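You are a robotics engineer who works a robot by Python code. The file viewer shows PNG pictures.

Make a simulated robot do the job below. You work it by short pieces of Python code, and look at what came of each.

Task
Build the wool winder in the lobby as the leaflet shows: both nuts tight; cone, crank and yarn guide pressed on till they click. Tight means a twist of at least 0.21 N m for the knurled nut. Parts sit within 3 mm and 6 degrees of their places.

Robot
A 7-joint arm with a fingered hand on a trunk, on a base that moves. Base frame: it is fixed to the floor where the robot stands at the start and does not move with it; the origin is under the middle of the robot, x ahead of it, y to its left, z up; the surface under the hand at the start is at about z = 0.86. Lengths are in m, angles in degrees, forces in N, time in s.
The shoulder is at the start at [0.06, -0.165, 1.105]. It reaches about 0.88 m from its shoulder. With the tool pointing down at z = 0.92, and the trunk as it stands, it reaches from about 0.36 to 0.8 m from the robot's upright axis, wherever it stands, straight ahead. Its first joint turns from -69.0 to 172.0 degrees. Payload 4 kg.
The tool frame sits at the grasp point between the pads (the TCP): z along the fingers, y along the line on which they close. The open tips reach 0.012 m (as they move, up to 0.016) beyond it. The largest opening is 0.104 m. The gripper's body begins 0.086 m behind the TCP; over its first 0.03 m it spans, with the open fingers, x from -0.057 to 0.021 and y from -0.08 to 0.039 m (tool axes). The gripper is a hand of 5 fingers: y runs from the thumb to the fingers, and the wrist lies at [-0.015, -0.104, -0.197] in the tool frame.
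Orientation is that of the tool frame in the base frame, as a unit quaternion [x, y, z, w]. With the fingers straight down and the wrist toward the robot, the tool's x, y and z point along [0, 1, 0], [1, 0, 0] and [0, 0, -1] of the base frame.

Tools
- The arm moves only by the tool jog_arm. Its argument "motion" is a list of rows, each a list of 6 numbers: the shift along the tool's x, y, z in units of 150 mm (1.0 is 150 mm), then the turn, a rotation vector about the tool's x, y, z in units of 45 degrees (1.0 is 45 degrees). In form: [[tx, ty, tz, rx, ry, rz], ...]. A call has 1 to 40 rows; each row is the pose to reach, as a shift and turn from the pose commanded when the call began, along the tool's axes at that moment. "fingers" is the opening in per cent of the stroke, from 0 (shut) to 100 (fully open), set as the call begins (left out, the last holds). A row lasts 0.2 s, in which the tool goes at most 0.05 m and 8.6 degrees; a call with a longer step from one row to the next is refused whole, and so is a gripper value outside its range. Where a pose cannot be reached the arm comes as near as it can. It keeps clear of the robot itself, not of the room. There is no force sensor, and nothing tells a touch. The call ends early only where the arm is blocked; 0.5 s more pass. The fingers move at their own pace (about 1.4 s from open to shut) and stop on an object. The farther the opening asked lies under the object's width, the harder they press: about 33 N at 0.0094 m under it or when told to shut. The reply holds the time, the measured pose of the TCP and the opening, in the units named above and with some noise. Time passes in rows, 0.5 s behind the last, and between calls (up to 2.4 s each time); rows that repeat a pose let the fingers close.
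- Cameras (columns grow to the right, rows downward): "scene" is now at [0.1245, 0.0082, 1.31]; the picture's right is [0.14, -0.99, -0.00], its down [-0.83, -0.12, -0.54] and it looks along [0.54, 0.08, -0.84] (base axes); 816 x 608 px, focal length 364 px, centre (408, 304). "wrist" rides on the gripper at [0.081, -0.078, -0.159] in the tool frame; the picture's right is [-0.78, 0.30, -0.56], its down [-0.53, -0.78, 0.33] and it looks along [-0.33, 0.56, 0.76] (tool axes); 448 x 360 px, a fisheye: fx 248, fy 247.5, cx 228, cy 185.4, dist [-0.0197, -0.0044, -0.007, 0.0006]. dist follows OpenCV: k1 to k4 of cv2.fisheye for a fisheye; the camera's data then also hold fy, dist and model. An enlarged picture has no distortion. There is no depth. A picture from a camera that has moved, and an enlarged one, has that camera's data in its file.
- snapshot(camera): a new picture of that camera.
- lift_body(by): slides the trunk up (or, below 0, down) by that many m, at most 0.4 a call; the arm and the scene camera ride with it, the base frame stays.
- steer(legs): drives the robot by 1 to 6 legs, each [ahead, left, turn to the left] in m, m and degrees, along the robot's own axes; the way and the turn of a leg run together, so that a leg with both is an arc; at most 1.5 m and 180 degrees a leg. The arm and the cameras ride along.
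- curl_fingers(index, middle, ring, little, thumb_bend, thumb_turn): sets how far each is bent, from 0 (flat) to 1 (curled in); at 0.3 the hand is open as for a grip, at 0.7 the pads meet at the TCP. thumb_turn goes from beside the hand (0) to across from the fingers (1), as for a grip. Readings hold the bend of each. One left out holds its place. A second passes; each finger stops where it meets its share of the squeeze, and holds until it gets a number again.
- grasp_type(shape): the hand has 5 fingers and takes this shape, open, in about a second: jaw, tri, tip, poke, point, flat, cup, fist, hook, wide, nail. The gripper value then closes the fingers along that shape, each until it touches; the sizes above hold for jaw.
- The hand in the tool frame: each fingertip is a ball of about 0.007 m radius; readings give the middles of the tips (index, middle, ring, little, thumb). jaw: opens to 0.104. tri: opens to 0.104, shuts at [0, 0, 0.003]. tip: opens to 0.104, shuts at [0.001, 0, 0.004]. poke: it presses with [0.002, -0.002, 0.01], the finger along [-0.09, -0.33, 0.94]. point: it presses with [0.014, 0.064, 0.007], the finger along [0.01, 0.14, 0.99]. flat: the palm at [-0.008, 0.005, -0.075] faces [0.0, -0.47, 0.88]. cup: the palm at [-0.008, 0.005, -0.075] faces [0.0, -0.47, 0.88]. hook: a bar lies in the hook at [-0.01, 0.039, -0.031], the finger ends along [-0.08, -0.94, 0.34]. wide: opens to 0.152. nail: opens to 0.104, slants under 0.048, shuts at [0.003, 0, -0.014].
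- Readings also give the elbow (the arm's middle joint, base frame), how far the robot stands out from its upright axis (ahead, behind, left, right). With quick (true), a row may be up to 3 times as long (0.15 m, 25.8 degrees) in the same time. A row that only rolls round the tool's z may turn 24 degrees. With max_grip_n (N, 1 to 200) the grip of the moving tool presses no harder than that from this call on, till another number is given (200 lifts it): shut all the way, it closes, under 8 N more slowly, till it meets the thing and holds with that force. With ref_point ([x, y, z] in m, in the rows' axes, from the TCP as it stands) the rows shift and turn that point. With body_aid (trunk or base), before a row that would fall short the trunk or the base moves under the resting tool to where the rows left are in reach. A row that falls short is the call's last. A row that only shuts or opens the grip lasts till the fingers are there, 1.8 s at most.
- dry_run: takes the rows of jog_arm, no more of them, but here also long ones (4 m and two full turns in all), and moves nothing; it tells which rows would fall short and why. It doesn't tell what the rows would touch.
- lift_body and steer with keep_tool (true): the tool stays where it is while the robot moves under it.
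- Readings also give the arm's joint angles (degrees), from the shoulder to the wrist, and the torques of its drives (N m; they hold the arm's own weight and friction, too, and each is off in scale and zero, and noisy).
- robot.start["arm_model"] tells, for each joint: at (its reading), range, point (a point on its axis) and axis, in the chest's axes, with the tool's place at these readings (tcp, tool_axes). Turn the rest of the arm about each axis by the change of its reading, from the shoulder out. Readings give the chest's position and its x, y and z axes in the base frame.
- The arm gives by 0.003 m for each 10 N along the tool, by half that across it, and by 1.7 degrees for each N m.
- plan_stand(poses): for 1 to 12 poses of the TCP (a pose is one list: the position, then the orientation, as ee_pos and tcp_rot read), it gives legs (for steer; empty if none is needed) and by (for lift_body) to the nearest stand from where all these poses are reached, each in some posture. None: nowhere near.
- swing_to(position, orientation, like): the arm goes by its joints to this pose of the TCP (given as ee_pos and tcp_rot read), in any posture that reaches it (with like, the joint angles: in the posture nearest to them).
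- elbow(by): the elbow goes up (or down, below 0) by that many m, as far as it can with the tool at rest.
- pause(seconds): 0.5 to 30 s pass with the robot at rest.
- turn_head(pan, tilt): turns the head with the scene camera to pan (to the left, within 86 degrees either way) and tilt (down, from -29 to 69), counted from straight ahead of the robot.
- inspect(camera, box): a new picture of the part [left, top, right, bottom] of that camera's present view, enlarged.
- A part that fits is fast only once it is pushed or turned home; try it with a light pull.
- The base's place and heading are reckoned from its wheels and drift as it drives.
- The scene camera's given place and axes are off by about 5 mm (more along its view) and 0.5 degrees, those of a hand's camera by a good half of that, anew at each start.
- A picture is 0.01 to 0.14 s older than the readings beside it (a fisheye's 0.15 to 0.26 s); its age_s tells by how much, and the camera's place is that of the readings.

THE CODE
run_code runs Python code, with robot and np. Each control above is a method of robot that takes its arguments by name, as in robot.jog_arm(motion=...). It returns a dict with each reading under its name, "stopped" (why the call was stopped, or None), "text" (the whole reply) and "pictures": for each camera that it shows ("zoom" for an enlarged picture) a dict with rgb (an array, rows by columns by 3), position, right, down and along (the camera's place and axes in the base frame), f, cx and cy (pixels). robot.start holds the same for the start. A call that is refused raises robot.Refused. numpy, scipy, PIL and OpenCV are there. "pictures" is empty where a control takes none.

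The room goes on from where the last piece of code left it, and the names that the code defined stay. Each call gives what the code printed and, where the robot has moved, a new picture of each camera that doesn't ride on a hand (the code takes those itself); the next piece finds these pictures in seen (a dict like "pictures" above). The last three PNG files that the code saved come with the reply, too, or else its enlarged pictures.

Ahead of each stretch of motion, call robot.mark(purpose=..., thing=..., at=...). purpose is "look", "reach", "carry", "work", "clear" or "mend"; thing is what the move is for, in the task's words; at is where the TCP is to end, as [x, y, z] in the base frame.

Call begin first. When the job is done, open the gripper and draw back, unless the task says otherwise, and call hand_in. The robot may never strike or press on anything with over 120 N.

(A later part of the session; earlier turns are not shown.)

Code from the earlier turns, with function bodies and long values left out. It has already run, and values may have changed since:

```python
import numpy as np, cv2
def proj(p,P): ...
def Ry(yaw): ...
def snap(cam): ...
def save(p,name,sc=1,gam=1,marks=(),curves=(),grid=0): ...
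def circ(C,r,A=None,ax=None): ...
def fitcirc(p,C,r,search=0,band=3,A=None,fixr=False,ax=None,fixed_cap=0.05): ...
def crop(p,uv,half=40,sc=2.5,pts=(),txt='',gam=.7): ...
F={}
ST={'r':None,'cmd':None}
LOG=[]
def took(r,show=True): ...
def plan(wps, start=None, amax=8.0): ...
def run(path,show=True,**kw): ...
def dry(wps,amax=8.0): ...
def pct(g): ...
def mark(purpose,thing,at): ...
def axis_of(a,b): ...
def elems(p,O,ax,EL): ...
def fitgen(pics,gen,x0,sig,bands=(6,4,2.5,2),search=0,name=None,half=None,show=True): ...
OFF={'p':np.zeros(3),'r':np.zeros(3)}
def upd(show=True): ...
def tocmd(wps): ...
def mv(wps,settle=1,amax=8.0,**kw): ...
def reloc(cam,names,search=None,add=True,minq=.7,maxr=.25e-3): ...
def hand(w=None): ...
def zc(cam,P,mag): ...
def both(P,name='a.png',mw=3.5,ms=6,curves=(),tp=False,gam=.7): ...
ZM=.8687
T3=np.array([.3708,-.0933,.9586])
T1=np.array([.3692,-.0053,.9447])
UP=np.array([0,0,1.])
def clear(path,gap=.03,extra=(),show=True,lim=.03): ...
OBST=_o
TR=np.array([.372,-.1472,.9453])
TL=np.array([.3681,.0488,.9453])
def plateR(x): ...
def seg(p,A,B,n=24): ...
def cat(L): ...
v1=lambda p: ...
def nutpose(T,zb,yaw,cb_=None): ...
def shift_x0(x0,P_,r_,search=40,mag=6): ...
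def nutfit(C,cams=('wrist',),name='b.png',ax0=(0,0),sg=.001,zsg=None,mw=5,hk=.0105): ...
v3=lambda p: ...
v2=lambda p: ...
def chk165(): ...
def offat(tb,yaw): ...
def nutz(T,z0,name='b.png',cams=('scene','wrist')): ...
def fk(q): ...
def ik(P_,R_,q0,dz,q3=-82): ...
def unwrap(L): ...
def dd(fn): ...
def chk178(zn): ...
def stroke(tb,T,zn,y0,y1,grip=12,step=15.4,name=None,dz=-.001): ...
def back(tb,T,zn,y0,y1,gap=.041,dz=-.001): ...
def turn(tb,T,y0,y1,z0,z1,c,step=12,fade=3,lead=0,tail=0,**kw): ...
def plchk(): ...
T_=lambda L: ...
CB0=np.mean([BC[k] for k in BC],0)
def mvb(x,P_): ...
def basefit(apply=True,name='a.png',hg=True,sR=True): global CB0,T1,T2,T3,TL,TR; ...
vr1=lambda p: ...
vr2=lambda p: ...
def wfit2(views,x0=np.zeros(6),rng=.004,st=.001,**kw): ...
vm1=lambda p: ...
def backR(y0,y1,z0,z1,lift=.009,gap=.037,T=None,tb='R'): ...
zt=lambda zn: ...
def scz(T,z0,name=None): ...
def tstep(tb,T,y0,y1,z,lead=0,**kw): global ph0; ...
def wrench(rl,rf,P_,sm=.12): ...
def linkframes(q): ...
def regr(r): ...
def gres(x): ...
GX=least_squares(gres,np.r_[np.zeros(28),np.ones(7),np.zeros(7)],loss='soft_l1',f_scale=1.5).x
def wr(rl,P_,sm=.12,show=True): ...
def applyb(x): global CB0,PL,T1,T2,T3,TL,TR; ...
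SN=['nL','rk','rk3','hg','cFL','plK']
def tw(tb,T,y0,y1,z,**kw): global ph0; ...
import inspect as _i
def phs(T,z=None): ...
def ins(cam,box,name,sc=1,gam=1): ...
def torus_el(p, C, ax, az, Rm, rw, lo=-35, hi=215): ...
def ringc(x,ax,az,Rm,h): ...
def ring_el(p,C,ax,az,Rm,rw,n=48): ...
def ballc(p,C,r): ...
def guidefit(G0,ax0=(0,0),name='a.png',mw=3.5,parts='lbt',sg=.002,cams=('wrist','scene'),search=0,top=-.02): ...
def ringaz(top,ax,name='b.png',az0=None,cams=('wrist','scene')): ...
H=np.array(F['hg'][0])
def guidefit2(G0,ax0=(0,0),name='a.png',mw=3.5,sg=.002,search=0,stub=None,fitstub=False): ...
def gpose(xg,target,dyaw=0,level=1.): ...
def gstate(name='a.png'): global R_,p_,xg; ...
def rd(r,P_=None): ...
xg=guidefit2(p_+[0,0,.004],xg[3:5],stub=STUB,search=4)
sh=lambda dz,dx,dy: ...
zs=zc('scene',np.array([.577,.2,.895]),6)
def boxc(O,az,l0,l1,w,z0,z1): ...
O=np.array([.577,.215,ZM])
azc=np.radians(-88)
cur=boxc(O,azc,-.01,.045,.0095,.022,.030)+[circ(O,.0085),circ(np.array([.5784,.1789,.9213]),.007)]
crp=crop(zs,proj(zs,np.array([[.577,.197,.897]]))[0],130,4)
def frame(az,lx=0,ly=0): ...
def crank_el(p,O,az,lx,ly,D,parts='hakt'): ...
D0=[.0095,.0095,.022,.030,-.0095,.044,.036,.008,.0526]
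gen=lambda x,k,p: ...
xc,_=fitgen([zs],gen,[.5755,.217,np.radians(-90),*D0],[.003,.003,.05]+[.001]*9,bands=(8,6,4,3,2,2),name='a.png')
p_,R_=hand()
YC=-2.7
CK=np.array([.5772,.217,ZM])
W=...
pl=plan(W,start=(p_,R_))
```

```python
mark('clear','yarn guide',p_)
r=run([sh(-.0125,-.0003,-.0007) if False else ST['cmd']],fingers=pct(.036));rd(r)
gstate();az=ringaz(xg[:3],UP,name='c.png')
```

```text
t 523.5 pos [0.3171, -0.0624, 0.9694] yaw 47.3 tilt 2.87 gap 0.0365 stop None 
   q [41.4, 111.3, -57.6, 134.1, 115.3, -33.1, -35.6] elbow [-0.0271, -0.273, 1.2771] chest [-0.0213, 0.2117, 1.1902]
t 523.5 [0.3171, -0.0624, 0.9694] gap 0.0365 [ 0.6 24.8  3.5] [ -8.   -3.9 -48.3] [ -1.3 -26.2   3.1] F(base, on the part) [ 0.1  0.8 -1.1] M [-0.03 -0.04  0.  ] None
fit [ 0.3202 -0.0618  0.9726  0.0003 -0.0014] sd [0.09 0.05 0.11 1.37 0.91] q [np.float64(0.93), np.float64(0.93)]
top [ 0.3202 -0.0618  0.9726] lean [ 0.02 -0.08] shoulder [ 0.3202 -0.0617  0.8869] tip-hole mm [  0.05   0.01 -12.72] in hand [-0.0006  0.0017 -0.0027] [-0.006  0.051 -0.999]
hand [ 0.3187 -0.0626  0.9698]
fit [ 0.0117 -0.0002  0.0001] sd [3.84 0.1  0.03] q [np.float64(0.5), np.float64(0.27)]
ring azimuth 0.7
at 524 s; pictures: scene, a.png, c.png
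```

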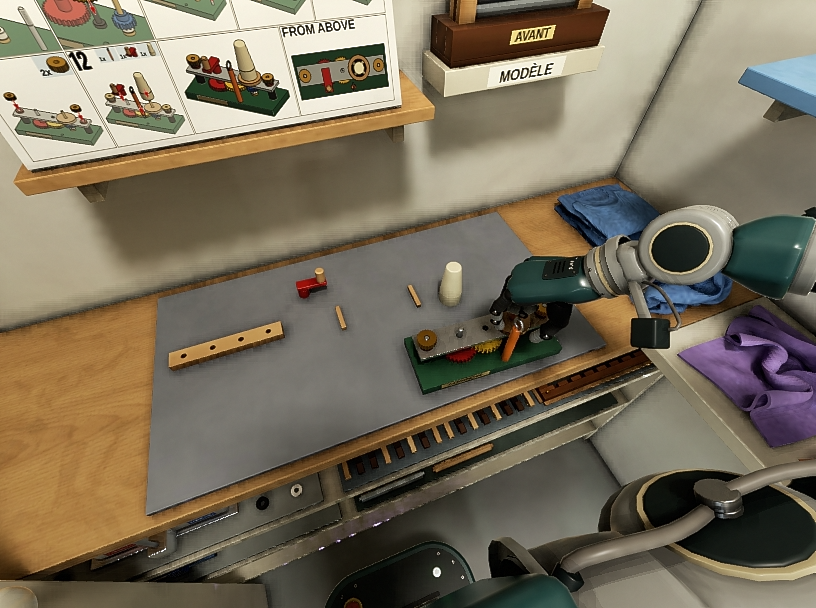

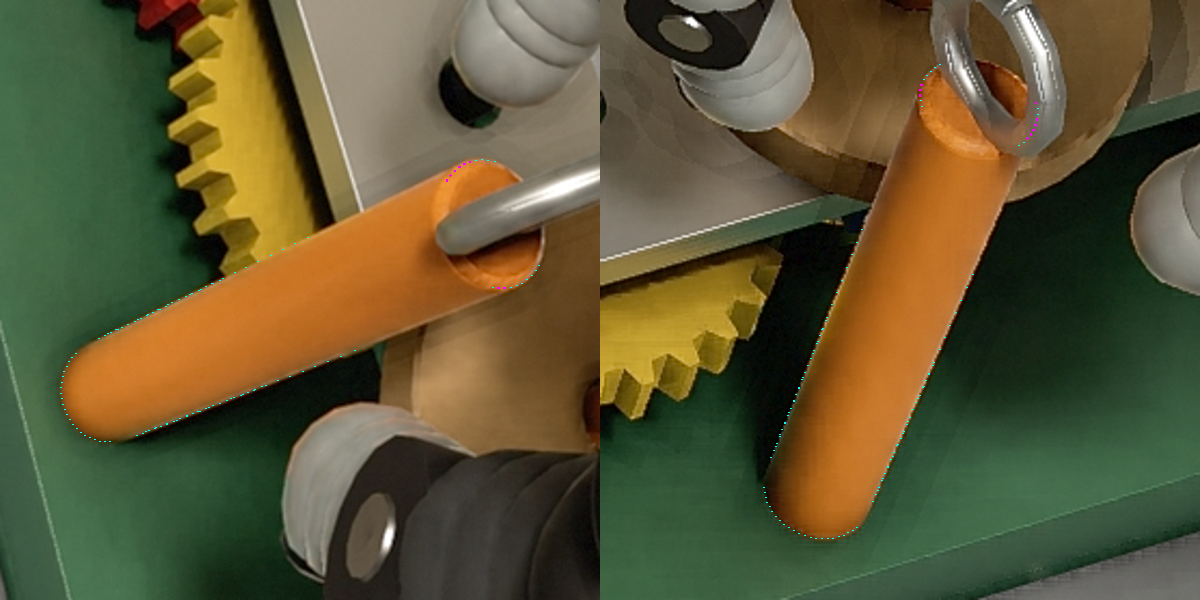

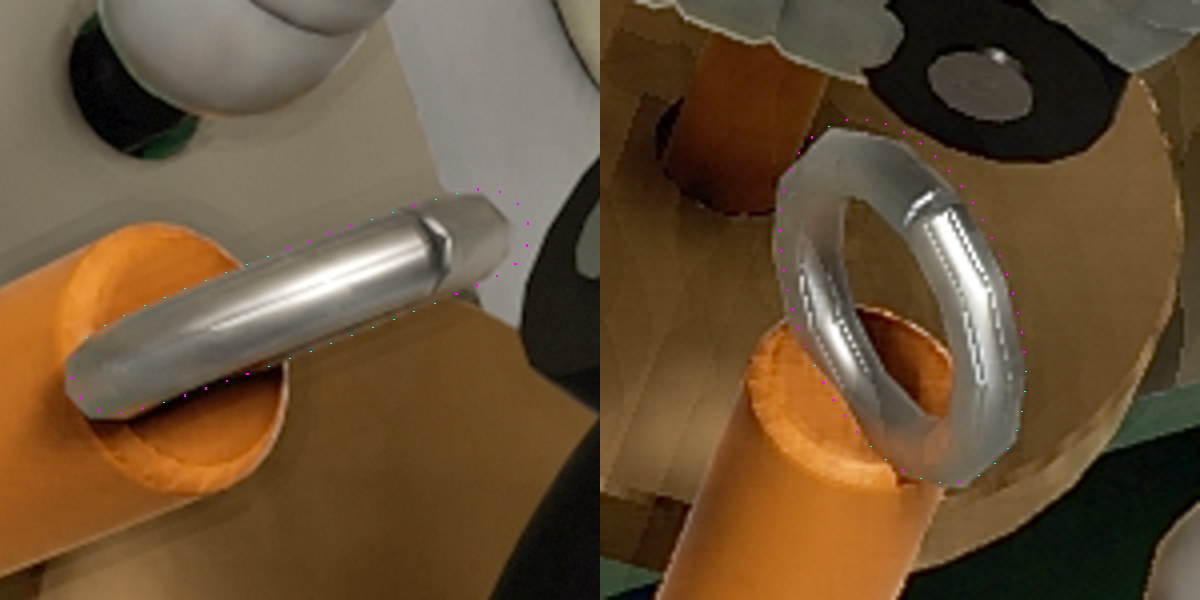

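```python
upd();p_,R_=hand()
W=[(p_+[.001,0,.012],R_,.008),(p_+[.001,0,.046],44,.02),(np.array([.36,-.02,1.025]),36,.04),(np.array([.53,.175,.985]),4,.048),(np.r_[CK[:2]+[0,-.002],.948],YC,.025)]
OFF['r']=OFF['r']*0
mark('reach','crank',W[-1][0])
r=mv(W,settle=0,max_grip_n=14)
took(robot.grasp_type(shape='tri'),False)
reloc('wrist',['rk','rk2','rk3'],add=False);reloc('scene',SN,add=False);upd()
save(snap('wrist'),'b.png',2)
both(CK+[0,-.015,.025],'a.png',3.5,6)
```

```text
hand [ 0.3187 -0.0626  0.9698] yaw 47.25 down [2.21 1.98] off [-0.4 -2.2 -1.1] [ 0.08 -0.14 -0.18]
t 527.7 pos [0.5638, 0.1858, 0.9672] yaw -1.3 tilt 0.58 gap 0.0371 stop stopped in row 14: the arm was blocked; the commanded pose is now the measured one 
   q [59.6, 25.4, -55.7, 104.4, 31.8, -96.3, 56.9] elbow [0.3119, -0.0849, 1.0378] chest [-0.0177, 0.2126, 1.1894]
STOPPED t: 527.7
ee_pos: [0.5638, 0.1858, 0.9672]
tcp_rot: [0.715, 0.699, 0.001, 0.005]
finger_gap: 0.0371
shape: tip
bend: [0.55, 0.93, 0.95, 0.96, 0.55, 1.0]
fingertips: [[0.0006, 0.0248, 0.0035], [-0.0075, -0.0046, -0.047], [-0.0241, -0.0072, -0.0559], [-0.0362, -0.0082, -0.0625], [-0.0013, -0.0262, 0.0031]]
joint angles: [59.6, 25.4, -55.7, 104.4, 31.8, -96.3, 56.9]
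joint torques: [15.13, 0.33, 6.71, 2.82, -0.82, 0.38, 0.05]
elbow: [0.3119, -0.0849, 1.0378]
joints allow a turn about the tool's z of: [130.0, -200.0]
trunk travel left (down, up): [-0.684, 0.226]
robot x, y, heading: [-0.0228, 0.2151
wrist reloc [-0.9  0.7 -1.2 -0.6 -1.5 -0.4] {'rk2': 0.01}
scene reloc [ 0.3 -0.1  0.1  0.2  0.9 -0. ] {'rk': 0.04, 'rk3': 0.02}
hand [0.5648 0.1856 0.9673] yaw -1.38 down [ 0.4  -0.59] off [ 1.  -0.2  0.1] [-0.26  0.08 -0.09]
at 529 s; pictures: scene, b.png, a.png
```

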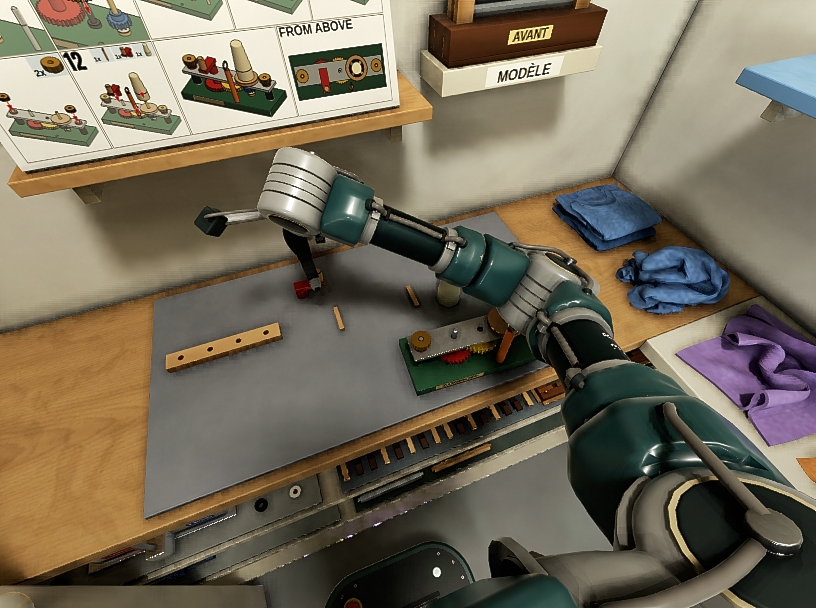

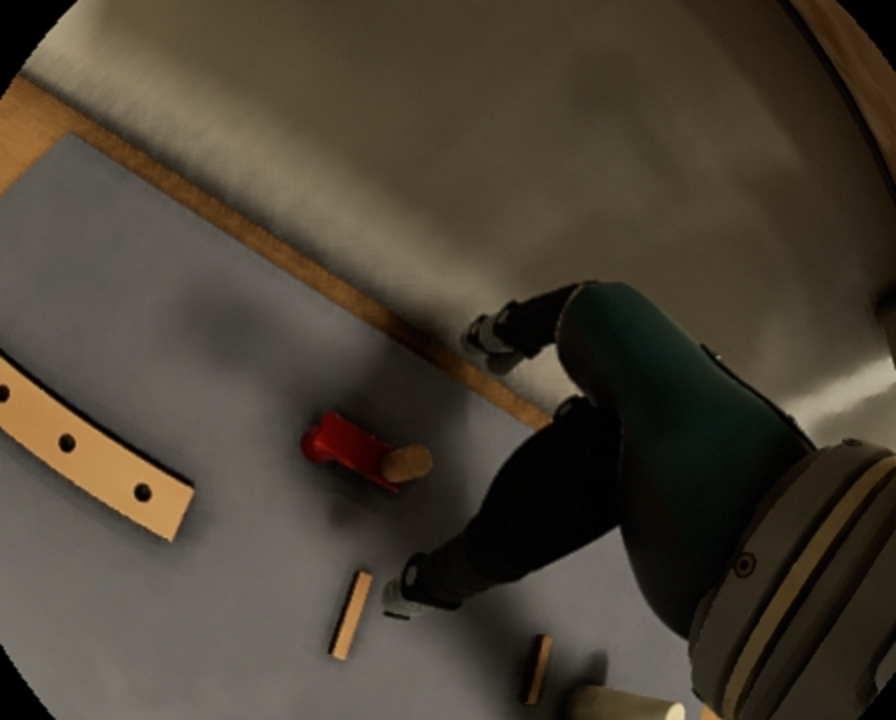

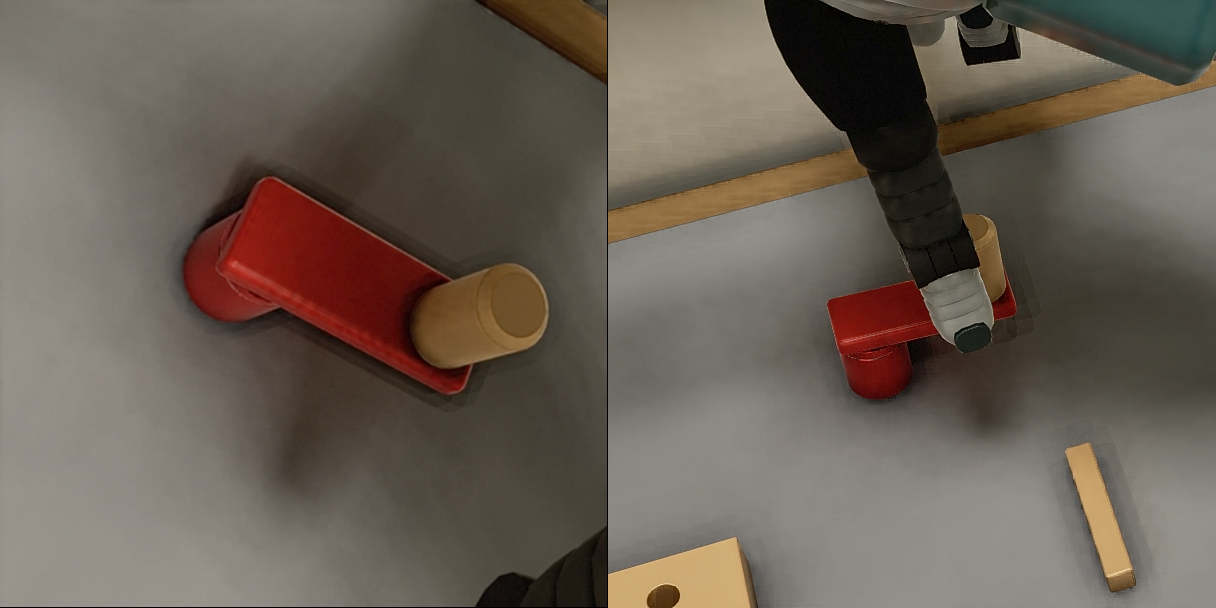

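```python
for r in LOG[-2:]:
    print({k:r[k] for k in('t','ee_pos','joint angles','joint torques','elbow','chest position','robot x, y, heading','head pan, tilt','stopped')})
    d=(np.array(r['joint torques'])-GX[35:42])/GX[28:35]-regr(r)@GX[:28];print('resid',d.round(2))
reloc('scene',['rk','rk2','rk3'],add=False)
z=zc('scene',np.array([.34,-.05,.95]),3);save(z,'a.png',1.5,.8,curves=[circ(H,.0065),circ(np.r_[TL[:2],.945],.015)])
z=zc('scene',np.array([.32,-.06,.95]),6);save(z,'b.png',1.5,.7)
```

```text
{'t': 527.7, 'ee_pos': [0.5638, 0.1858, 0.9672], 'joint angles': [59.6, 25.4, -55.7, 104.4, 31.8, -96.3, 56.9], 'joint torques': [15.13, 0.33, 6.71, 2.82, -0.82, 0.38, 0.05], 'elbow': [0.3119, -0.0849, 1.0378], 'chest position': [-0.0177, 0.2126, 1.1894], 'robot x, y, heading': [-0.0228, 0.2151, -0.2], 'head pan, tilt': [-20.0, 51.9], 'stopped': 'stopped in row 14: the arm was blocked; the commanded pose is now the measured one'}
resid [-0.45  0.52  0.02  0.28  0.01  0.05  0.01]
{'t': 528.6, 'ee_pos': [0.5646, 0.1862, 0.9669], 'joint angles': [59.6, 25.4, -55.7, 104.3, 31.9, -96.2, 56.8], 'joint torques': [15.98, 0.09, 6.4, 2.57, -0.82, 0.41, 0.06], 'elbow': [0.3119, -0.0849, 1.0378], 'chest position': [-0.0176, 0.2125, 1.1896], 'robot x, y, heading': [-0.0229, 0.2149, -0.2], 'head pan, tilt': [-20.0, 51.9], 'stopped': None}
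resid [ 0.38  0.28 -0.27  0.    0.01  0.08  0.02]
scene reloc [ 0.3 -0.1  0.1  0.2  0.8 -0.1] {'rk': 0.02, 'rk2': 0.05, 'rk3': 0.04}
at 529 s; pictures: a.png, b.png
```

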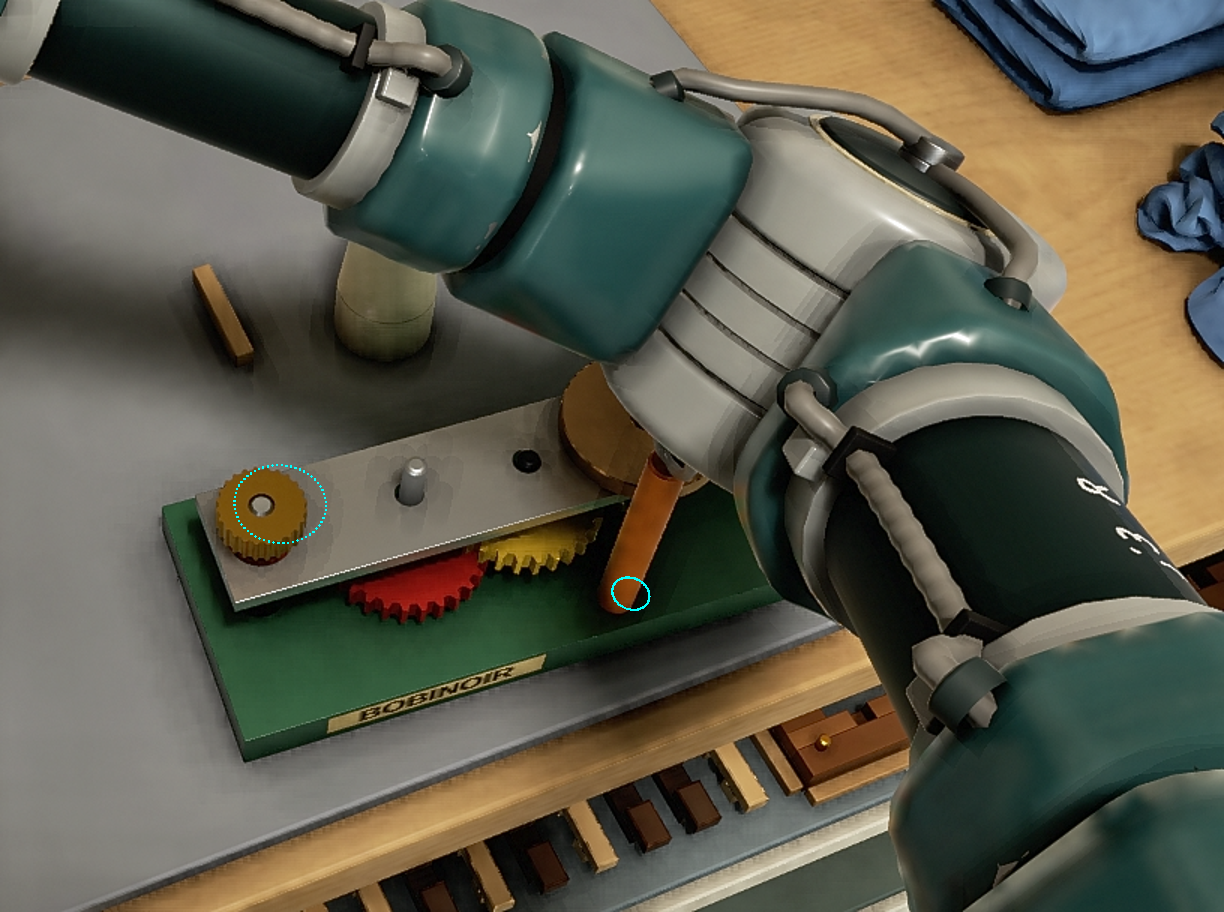

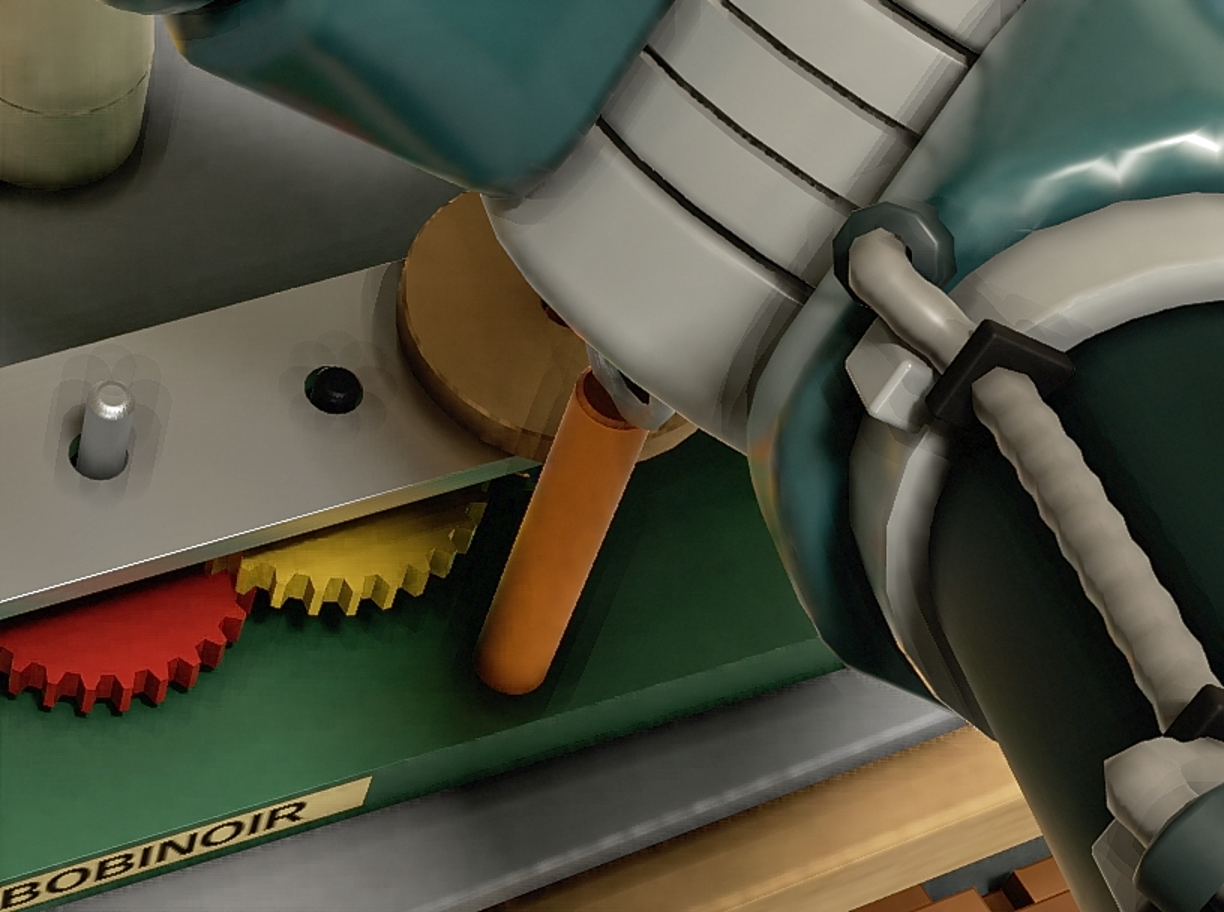

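```python
AM=robot.start['arm_model']
from scipy.optimize import least_squares
r=ST['r'];cp=np.array(r['chest position']);cR=np.array(r['chest axes']).T;q0=np.array(r['joint angles']);RNG=np.array(AM['range'])
def armpts(q,dz=0,cp_=None):
    p,R,pts,axs=fk(q);c=(cp if cp_ is None else cp_)+[0,0,dz];return c+pts@cR.T,axs@cR.T
P7,A7=armpts(q0);print(P7.round(3),A7[3].round(2),r['elbow'])
def sweep(P_,R_,q,dz=0,q3s=range(-55,-131,-10)):
    for q3 in q3s:
        q=ik(P_,R_,q,dz,q3);pts,_=armpts(q,dz);p,R,_,_=fk(q);err=np.linalg.norm(cp+[0,0,dz]+cR@p-P_)
        print(q3,q.round(0),'elbow',pts[3].round(3),'margin %.0f'%np.minimum(q-RNG[:,0],RNG[:,1]-q).min(),'err %.4f'%err)
print('now');sweep(np.array(r['ee_pos']),Ry(-1.4),q0)
print('grasp');sweep(np.r_[CK[:2],.898],Ry(YC),q0)
```

```text
[[ 0.039  0.119  1.189]
 [ 0.039  0.049  1.189]
 [ 0.118  0.005  1.143]
 [ 0.315 -0.083  1.04 ]
 [ 0.372 -0.004  1.075]
 [ 0.456  0.176  1.164]
 [ 0.489  0.175  1.12 ]] [ 0.21 -0.51  0.83] [0.3119, -0.0849, 1.0378]
now
-55 [ 59.  25. -55. 104.  32. -96.  56.] elbow [ 0.314 -0.083  1.039] margin 19 err 0.0000
-65 [ 67.  29. -65. 104.  39. -91.  63.] elbow [ 0.322 -0.103  1.077] margin 24 err 0.0000
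-75 [ 75.  32. -75. 104.  44. -86.  69.] elbow [ 0.328 -0.114  1.115] margin 29 err 0.0000
-85 [ 83.  33. -85. 104.  49. -81.  74.] elbow [ 0.332 -0.12   1.153] margin 34 err 0.0000
-95 [ 91.  33. -95. 104.  53. -75.  78.] elbow [ 0.334 -0.12   1.19 ] margin 40 err 0.0000
-105 [  98.   32. -105.  104.   57.  -70.   82.] elbow [ 0.335 -0.115  1.228] margin 40 err 0.0000
-115 [ 106.   29. -115.  104.   61.  -63.   87.] elbow [ 0.334 -0.103  1.267] margin 32 err 0.0000
-125 [ 114.   25. -125.  104.   65.  -56.   91.] elbow [ 0.33  -0.083  1.305] margin 22 err 0.0000
grasp
-55 [ 52.  19. -55.  96.  22. -91.  56.] elbow [ 0.302 -0.045  0.995] margin 24 err 0.0000
-65 [ 59.  23. -65.  96.  28. -87.  63.] elbow [ 0.317 -0.066  1.03 ] margin 28 err 0.0000
-75 [ 66.  25. -75.  96.  34. -83.  70.] elbow [ 0.33  -0.079  1.067] margin 32 err 0.0000
-85 [ 74.  26. -85.  96.  40. -79.  76.] elbow [ 0.34  -0.085  1.104] margin 36 err 0.0000
-95 [ 82.  26. -95.  96.  45. -74.  81.] elbow [ 0.348 -0.085  1.141] margin 41 err 0.0000
-105 [  89.   25. -105.   96.   49.  -68.   87.] elbow [ 0.354 -0.079  1.18 ] margin 42 err 0.0000
-115 [  97.   23. -115.   96.   53.  -62.   92.] elbow [ 0.358 -0.066  1.218] margin 32 err 0.0000
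-125 [ 104.   19. -125.   96.   57.  -56.   97.] elbow [ 0.359 -0.046  1.257] margin 22 err 0.0000
at 529 s; pictures: none, as the robot has not moved
```

```python
print('place');
q=ik(np.r_[CK[:2],.898],Ry(YC),q0,0,-95)
for P_,y in(([.55,.2,.94],-5),([.48,.13,1.0],-35),([.41,.06,1.0],-70),([T1[0],T1[1]+.005,.99],-92),([T1[0],T1[1]+.005,.95],-92)):
    q=ik(np.array(P_),Ry(y),q,0,-95);pts,_=armpts(q);print(P_,y,q.round(0),pts[3].round(3),'margin %.0f'%np.minimum(q-RNG[:,0],RNG[:,1]-q).min())
mark('mend','elbow clear of the yarn guide',ST['r']['ee_pos'])
r=took(robot.elbow(by=.15));r=ST['r']
reloc('scene',['rk','rk2','rk3'],add=False)
z=zc('scene',np.array([.35,-.04,.93]),3.3);save(z,'a.png',1.5,.8)
```

```text
place
[0.55, 0.2, 0.94] -5 [ 87.  30. -95. 105.  48. -79.  85.] [ 0.341 -0.107  1.17 ] margin 36
[0.48, 0.13, 1.0] -35 [  96.   36.  -95.  119.   60. -103.  114.] [ 0.323 -0.136  1.216] margin 12
[0.41, 0.06, 1.0] -70 [  96.   41.  -95.  126.   75. -119.  149.] [ 0.305 -0.162  1.215] margin -4
[np.float64(0.3626864839853586), np.float64(0.007674671946216484), 0.99] -92 [  94.   49.  -95.  129.   85. -123.  170.] [ 0.273 -0.198  1.204] margin -8
[np.float64(0.3626864839853586), np.float64(0.007674671946216484), 0.95] -92 [  87.   49.  -95.  129.   78. -122.  170.] [ 0.274 -0.197  1.174] margin -7
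t 530.4 pos [0.5643, 0.1867, 0.9667] yaw -1.3 tilt 0.70 gap 0.0981 stop None 
   q [90.6, 32.6, -94.7, 104.4, 52.4, -76.5, 78.6] elbow [0.3336, -0.1178, 1.1886] chest [-0.0186, 0.2124, 1.1871]
scene reloc [ 0.3 -0.1  0.1  0.2  0.9 -0.1] {'rk': 0.02, 'rk2': 0.02, 'rk3': 0.02}
at 530 s; pictures: scene, a.png
```

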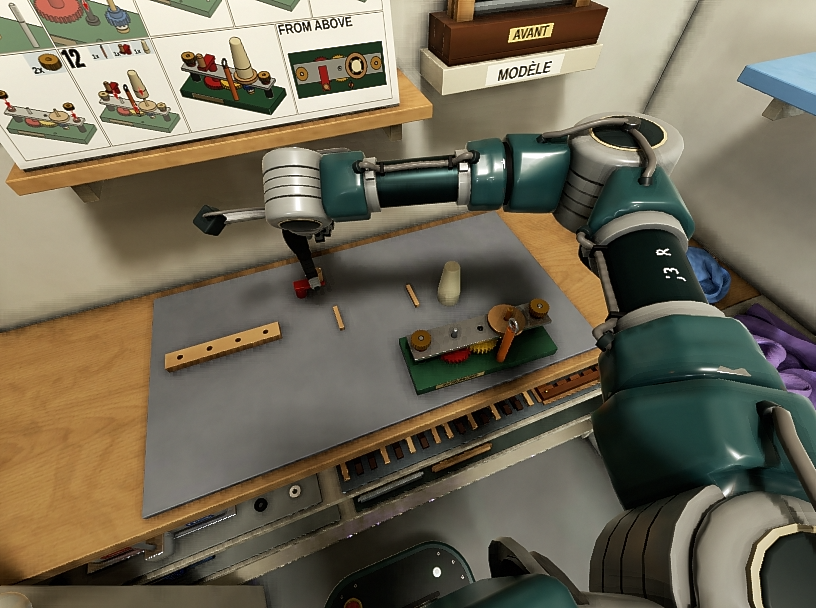

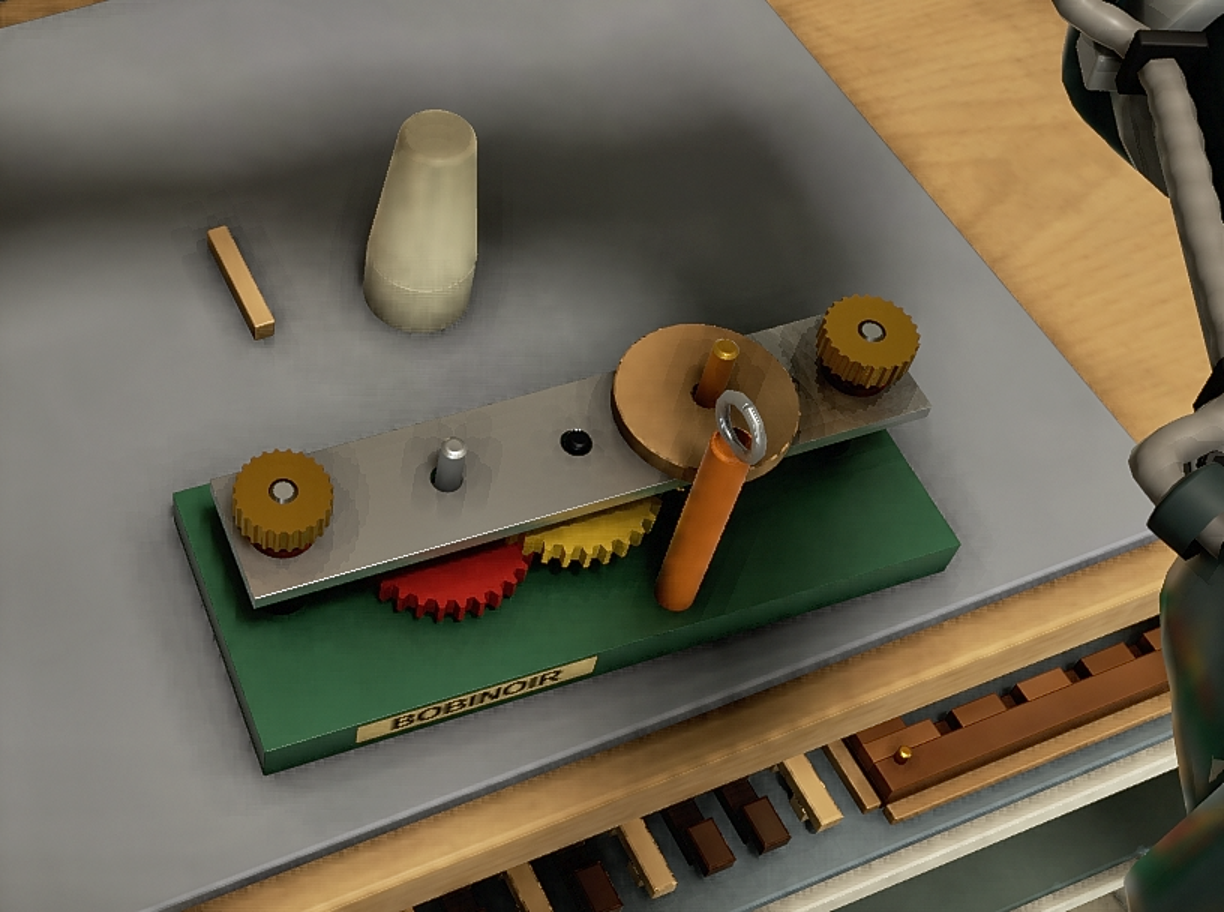

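```python
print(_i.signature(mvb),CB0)
zL=zc('scene',TL+[0,.005,0],6);fL=fitcirc(zL,TL+[0,.006,-.0003],.00433,25);zR=zc('scene',TR+[0,.005,0],6);fR=fitcirc(zR,TR+[0,.006,-.0002],.00433,25)
print(fL['C'],fL['q'],fR['C'],fR['q'],F['nL'],F['nR'])
def res(x): return np.r_[mvb(x,np.array(F['nL'][0]))[:2]-fL['C'][:2],mvb(x,np.array(F['nR'][0]))[:2]-fR['C'][:2]]*1e3
s=least_squares(res,[0,0,0]);print((s.x[:2]*1e3).round(2),np.degrees(s.x[2]),s.fun.round(2))
x1=s.x.copy()
```

```text
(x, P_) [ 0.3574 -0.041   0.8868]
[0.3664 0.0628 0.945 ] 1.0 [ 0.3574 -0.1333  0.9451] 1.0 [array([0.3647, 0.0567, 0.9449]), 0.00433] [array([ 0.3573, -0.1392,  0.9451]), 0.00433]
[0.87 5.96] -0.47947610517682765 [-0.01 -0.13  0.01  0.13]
at 530 s; pictures: 4064_zoom.png, 4066_zoom.png
```

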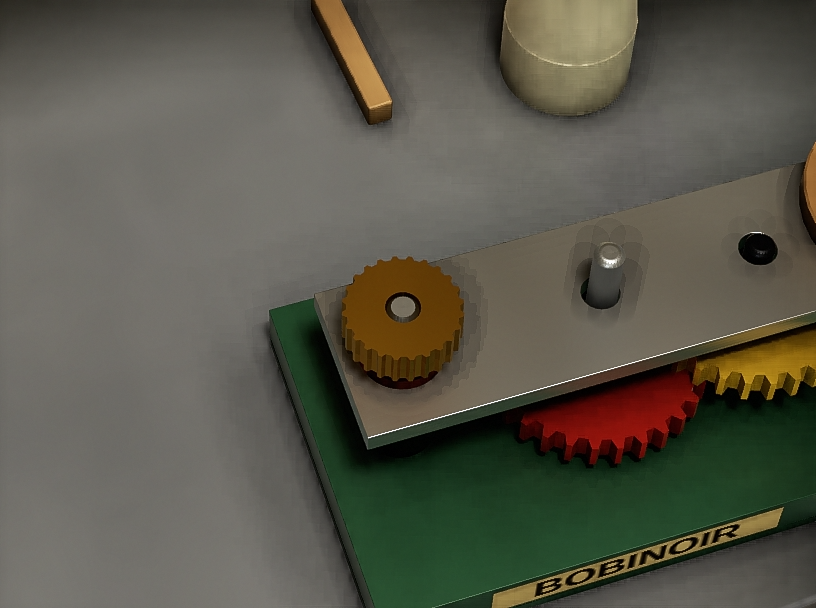

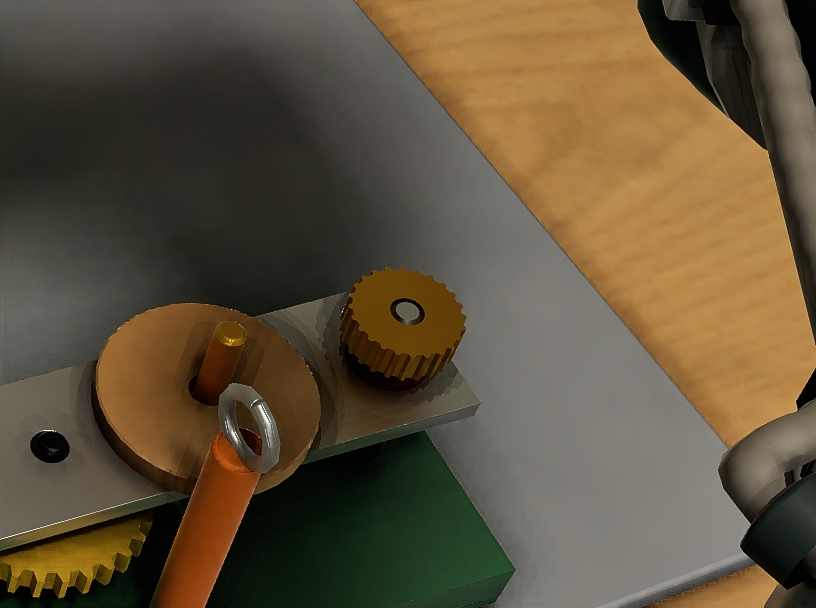

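```python
applyb(x1);BY=-2.16+np.degrees(x1[2]);H=np.array(F['hg'][0]);print(H,BY,T1,T3)
OBST['nR']=('c',TR[:2].copy(),.015,.9453);OBST['plate']=('b',[.34,-.154,.86],[.386,.082,.925])
OBST['guide']=('c',H[:2].copy(),.0066,.9725);OBST['ring']=('b',[H[0]-.0112,H[1]-.0025,.972],[H[0]+.0112,H[1]+.0025,.993])
SN=['nL','nR','rk','rk3','plK']
reloc('scene',SN,add=False)
xb=basefit(apply=False,sR=False,hg=False,name=None)
print('L');phs(TL,.945);print('R');phs(TR,.9451)
z=zc('scene',H+[0,0,.045],6)
gen=lambda x,k,p:elems(p,np.r_[H[:2],H[2]+x[2]],axis_of(x[0],x[1]),[('l',.0065,.003,.08),('c',.0063,0,0,70),('c',.0063,.0854,90,30),('c',.0063,.0854,-90,30),('c',.0063,.085,0,40)])
x,_=fitgen([z],gen,[0,0,0],[.02,.02,.001],name='a.png');print(np.degrees(x[:2]))
az=ringaz(H+axis_of(*x[:2])*(.0857+x[2]),axis_of(*x[:2]),name='c.png',cams=('scene',))
```

```text
[ 0.3208 -0.0554  0.8866] -2.639476105176828 [0.3639 0.0086 0.9447] [ 0.3597 -0.0793  0.9586]
scene reloc [ 0.6 -0.1  0.2  0.1  0.5 -0.1] {'nL': 0.07, 'nR': 0.09, 'rk': 0.01, 'rk3': 0.02, 'plK': 0.06}
base shift mm [0.05 0.2 ] deg 0.036
L
   phase 1.7 z 0.94492 [0.02 0.04]
R
   phase 2.6 z 0.94515 [-0.03 -0.03]
fit [-0.0004  0.0015  0.0002] sd [1.29 1.35 0.15] q [np.float64(0.81)]
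[-0.021   0.0831]
fit [ 0.0272 -0.0003  0.0003] sd [9.34 0.09 0.06] q [np.float64(0.75)]
ring azimuth 1.6
at 530 s; pictures: b.png, a.png, c.png
```

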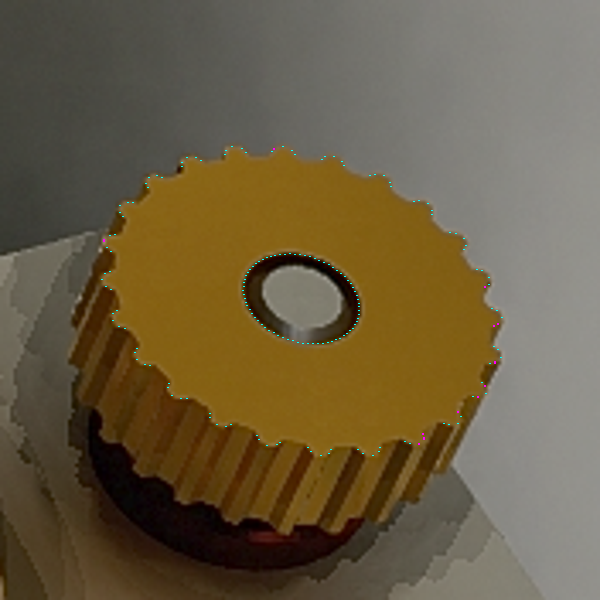

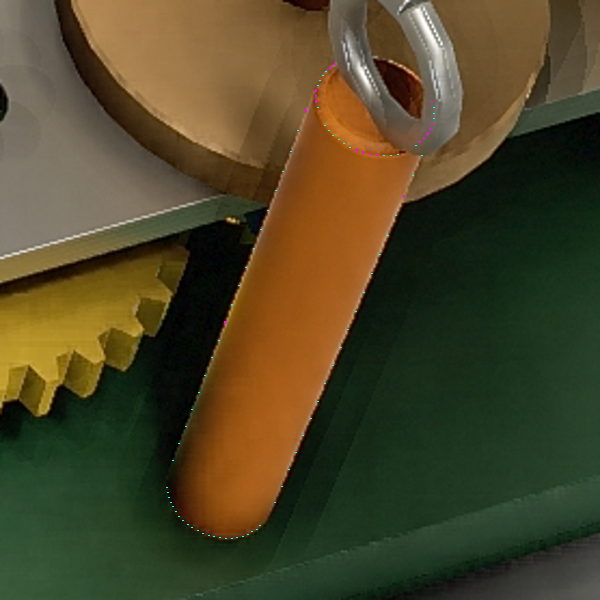

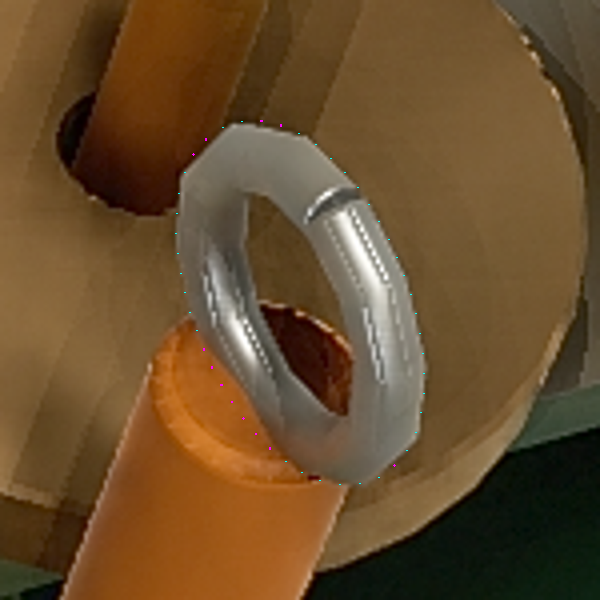

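```python
reloc('wrist',['rk','rk2','rk3'],add=False,minq=.5,search=14);upd()
print({k:(np.round(v[0],4),v[1]) for k,v in F.items() if k.startswith('rk')})
pw=zc('wrist',CK+[0,-.018,.025],4);ps=zc('scene',CK+[0,-.018,.025],6)
gen=lambda x,k,p:crank_el(p,np.r_[x[:2],ZM],x[2],x[3],x[4],x[5:])
D0=[.01,.01,.023,.030,-.01,.046,.037,.008,.054]
xc,_=fitgen([pw,ps],gen,[*CK[:2],np.radians(YC-90),0,0,*D0],[.003,.003,.05,.02,.02]+[.001]*9,bands=(10,8,6,4,3,2,2),name='a.png')
print(xc[:2].round(4),np.degrees(xc[2:5]).round(2),(xc[5:]*1e3).round(2))
```

```text
wrist reloc [ 0.2  1.2  0.  -0.8  0.2 -0.9] {'rk2': 0.01}
hand [0.5644 0.1862 0.9654] yaw -1.31 down [ 0.49 -0.7 ] off [ 0.6  0.4 -1.8] [-0.37 -0.01 -0.02]
{'rk': (array([0.504 , 0.3784, 0.8827]), np.float64(0.004554037080931163)), 'rk2': (array([0.5047, 0.3334, 0.8827]), np.float64(0.004537537287940871)), 'rk3': (array([0.5033, 0.4234, 0.8827]), np.float64(0.00454365508018954))}
fit [ 0.5769  0.2171 -1.5609 -0.0026 -0.047   0.0099  0.0102  0.0235  0.0299 -0.0098  0.0446  0.0357  0.008   0.0559] sd [0.06 0.05 2.36 2.42 3.25 0.04 0.07 0.15 0.17 0.11 0.13 0.14 0.02 0.15] q [np.float64(0.8), np.float64(0.55)]
[0.5769 0.2171] [-89.43  -0.15  -2.69] [ 9.94 10.19 23.51 29.95 -9.78 44.63 35.65  7.98 55.87]
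at 530 s; pictures: a.png
```

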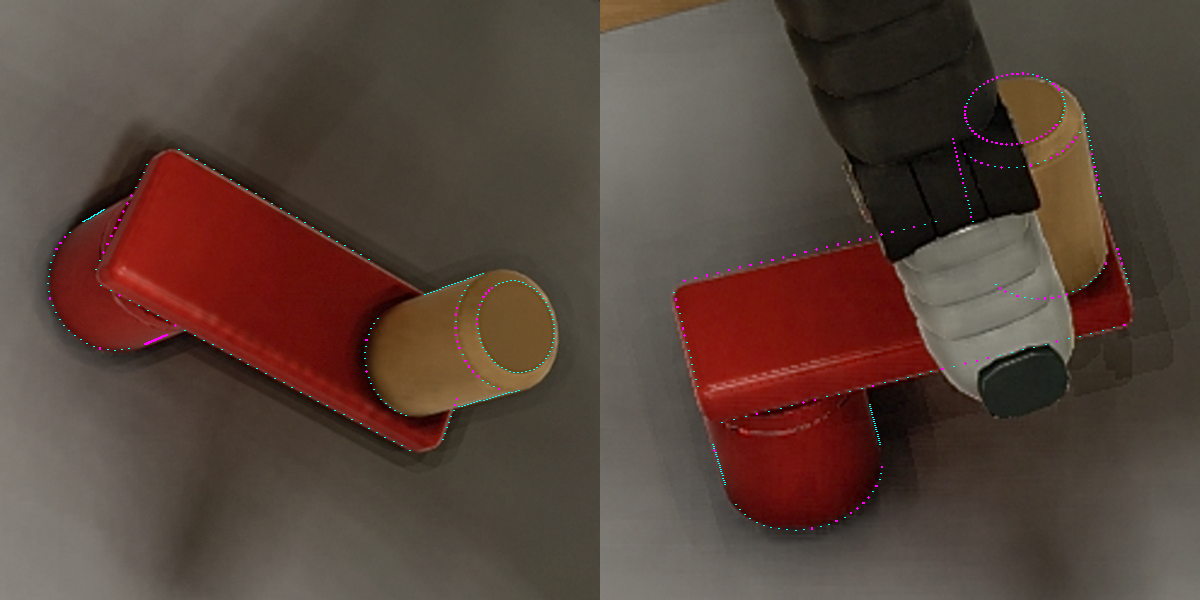

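```python
def crank_el(p,O,az,lx,ly,D,parts='hakt'):
    rh,w,z0,z1,l0,l1,lk,rk,zk,ch=D;e,f,ax=frame(az,lx,ly);P=lambda a,b,z:O+e*a+f*b+ax*z;v=p['position']-P((l0+l1)/2,0,z1);L=[];rr=.0004
    if 'h' in parts: L.append(elems(p,O,ax,[('c',rh-.0002,.0003,0,75),('l',rh,.002,.007)]))
    if 'a' in parts:
        s=np.sign(v@f)
        L.append(seg(p,P(l0+.002,-s*(w-rr),z1-rr),P(lk-.012,-s*(w-rr),z1-rr),24))
        L.append(seg(p,P(.012,s*(w-rr),z0+rr),P(l1-.002,s*(w-rr),z0+rr),36))
        a0=z0+rr if (p['position']-P(l0,0,z1))@e<0 else z1-rr;a1=z0+rr if (p['position']-P(l1,0,z1))@e>0 else z1-rr
        L.append(seg(p,P(l0+rr,-w+.002,a0),P(l0+rr,w-.002,a0),14));L.append(seg(p,P(l1-rr,s*(w-.002),a1),P(l1-rr,s*.003,a1),8))
    if 'k' in parts: L.append(elems(p,O+e*lk,ax,[('l',rk,z1+.008,zk-.003),('c',rk,z1,0,60)]))
    if 't' in parts: L.append(elems(p,O+e*lk,ax,[('c',rk,zk-ch,0,60),('c',rk-ch,zk,0,110),('c',rk-.0001,zk-ch,120,25),('c',rk-.0001,zk-ch,-120,25)]))
    return cat(L)
gen=lambda x,k,p:crank_el(p,np.r_[x[:2]+(x[15:17] if k==0 else 0),ZM],x[2],x[3],x[4],x[5:15])
D0=[.01,.01,.023,.030,-.01,.045,.036,.008,.054,.0024]
xc,_=fitgen([pw,zs],gen,[*CK[:2],np.radians(-90.5),0,0,*D0,0,0],[.003,.003,.05,.02,.02]+[.001]*10+[.002,.002],bands=(10,8,6,4,3,2,2),name='a.png')
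print(xc[:2].round(4),np.degrees(xc[2:5]).round(2),(xc[5:]*1e3).round(2))
```

```text
fit [ 0.5769  0.2174 -1.5603 -0.0003 -0.0475  0.0101  0.0103  0.0232  0.0291 -0.0099  0.0446  0.0357  0.008   0.0553  0.002   0.0002 -0.0006] sd [0.14 0.06 2.88 2.84 3.01 0.04 0.07 0.2  0.19 0.1  0.12 0.14 0.03 0.2  0.04 0.1  0.07] q [np.float64(0.89), np.float64(0.78)]
[0.5769 0.2174] [-89.4   -0.02  -2.72] [10.08 10.33 23.23 29.08 -9.89 44.61 35.67  8.03 55.31  2.03  0.16 -0.62]
at 530 s; pictures: a.png
```

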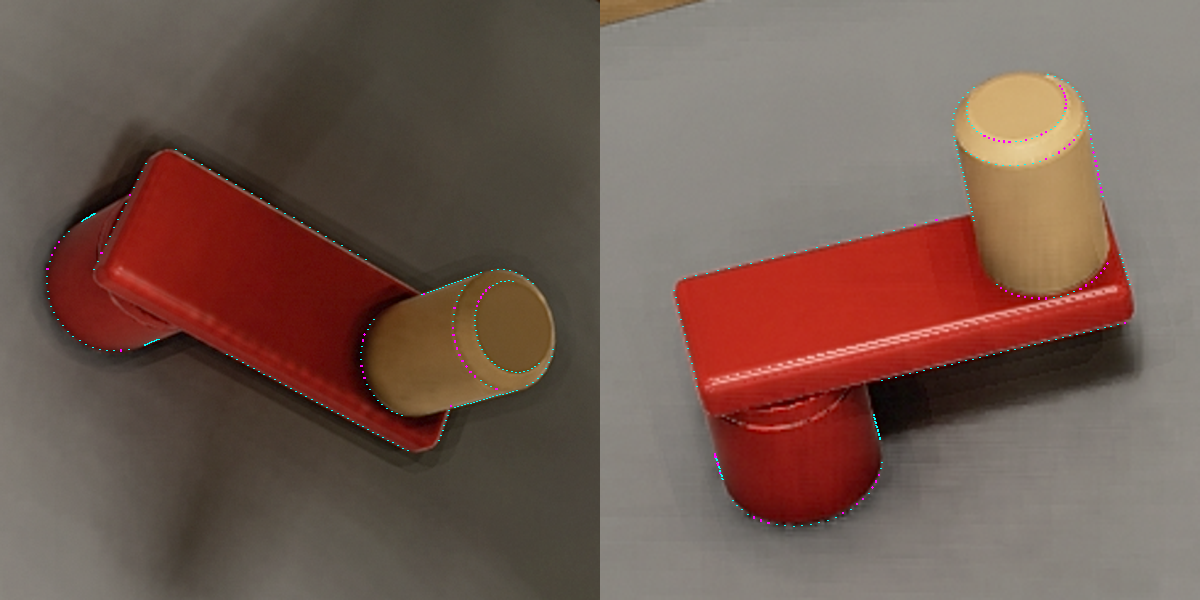

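```python
DC=[.010,.0101,.0232,.0291,-.0099,.0446,.0357,.008,.0553,.002]
r=ST['r'];cp=np.array(r['chest position']);cR=np.array(r['chest axes']).T;q0=np.array(r['joint angles'])
qp=ik(np.r_[T1[:2],.96],Ry(-92.6),[87,49,-95,129,78,-122,170],0,-95)
for z in(.985,.945):
    print(z);sweep(np.r_[T1[:2],z],Ry(-92.6),qp,q3s=range(-95,-146,-10));sweep(np.r_[T1[:2],z],Ry(-92.6),qp,q3s=range(-85,-25,10))
```

```text
0.985
-95 [  94.   49.  -95.  129.   84. -123.  170.] elbow [ 0.274 -0.196  1.2  ] margin -8 err 0.0000
-105 [ 103.   48. -105.  129.   87. -117.  171.] elbow [ 0.274 -0.192  1.234] margin -2 err 0.0000
-115 [ 111.   46. -115.  129.   90. -110.  171.] elbow [ 0.272 -0.184  1.27 ] margin 1 err 0.0000
-125 [ 120.   42. -125.  129.   93. -103.  171.] elbow [ 0.27  -0.169  1.308] margin 1 err 0.0000
-135 [ 128.   37. -135.  129.   97.  -94.  170.] elbow [ 0.266 -0.145  1.35 ] margin 2 err 0.0000
-145 [ 136.   29. -145.  129.  101.  -83.  168.] elbow [ 0.258 -0.107  1.395] margin 2 err 0.0000
-85 [  85.   49.  -85.  129.   81. -129.  169.] elbow [ 0.273 -0.196  1.166] margin -14 err 0.0000
-75 [  76.   48.  -75.  129.   78. -136.  168.] elbow [ 0.272 -0.192  1.132] margin -21 err 0.0000
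-65 [  67.   46.  -65.  129.   73. -142.  165.] elbow [ 0.27  -0.184  1.097] margin -27 err 0.0000
-55 [  58.   42.  -55.  129.   66. -149.  160.] elbow [ 0.266 -0.169  1.058] margin -34 err 0.0000
-45 [  50.   37.  -45.  129.   53. -157.  150.] elbow [ 0.26  -0.145  1.017] margin -42 err 0.0000
-35 [  42.   29.  -35.  129.   24. -164.  125.] elbow [ 0.252 -0.106  0.972] margin -49 err 0.0000
0.945
-95 [  86.   49.  -95.  128.   78. -122.  170.] elbow [ 0.274 -0.196  1.17 ] margin -7 err 0.0000
-105 [  95.   48. -105.  128.   81. -116.  172.] elbow [ 0.278 -0.192  1.204] margin -1 err 0.0000
-115 [ 104.   46. -115.  128.   84. -109.  173.] elbow [ 0.282 -0.183  1.24 ] margin -1 err 0.0000
-125 [ 113.   42. -125.  128.   87. -102.  173.] elbow [ 0.284 -0.168  1.278] margin -1 err 0.0000
-135 [ 121.   37. -135.  128.   91.  -93.  173.] elbow [ 0.285 -0.144  1.32 ] margin -1 err 0.0000
-145 [ 129.   29. -145.  128.   96.  -82.  173.] elbow [ 0.283 -0.106  1.365] margin -1 err 0.0000
-85 [  77.   49.  -85.  128.   74. -128.  168.] elbow [ 0.27  -0.196  1.137] margin -13 err 0.0000
-75 [  69.   48.  -75.  128.   69. -134.  166.] elbow [ 0.264 -0.192  1.103] margin -19 err 0.0000
-65 [  60.   46.  -65.  128.   64. -140.  162.] elbow [ 0.257 -0.183  1.068] margin -25 err 0.0000
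-55 [  51.   42.  -55.  128.   55. -147.  155.] elbow [ 0.249 -0.168  1.031] margin -32 err 0.0000
-45 [  43.   37.  -45.  128.   41. -153.  144.] elbow [ 0.238 -0.144  0.99 ] margin -38 err 0.0000
-35 [  35.   29.  -35.  128.   15. -159.  120.] elbow [ 0.224 -0.106  0.948] margin -44 err 0.0000
at 530 s; pictures: none, as the robot has not moved
```

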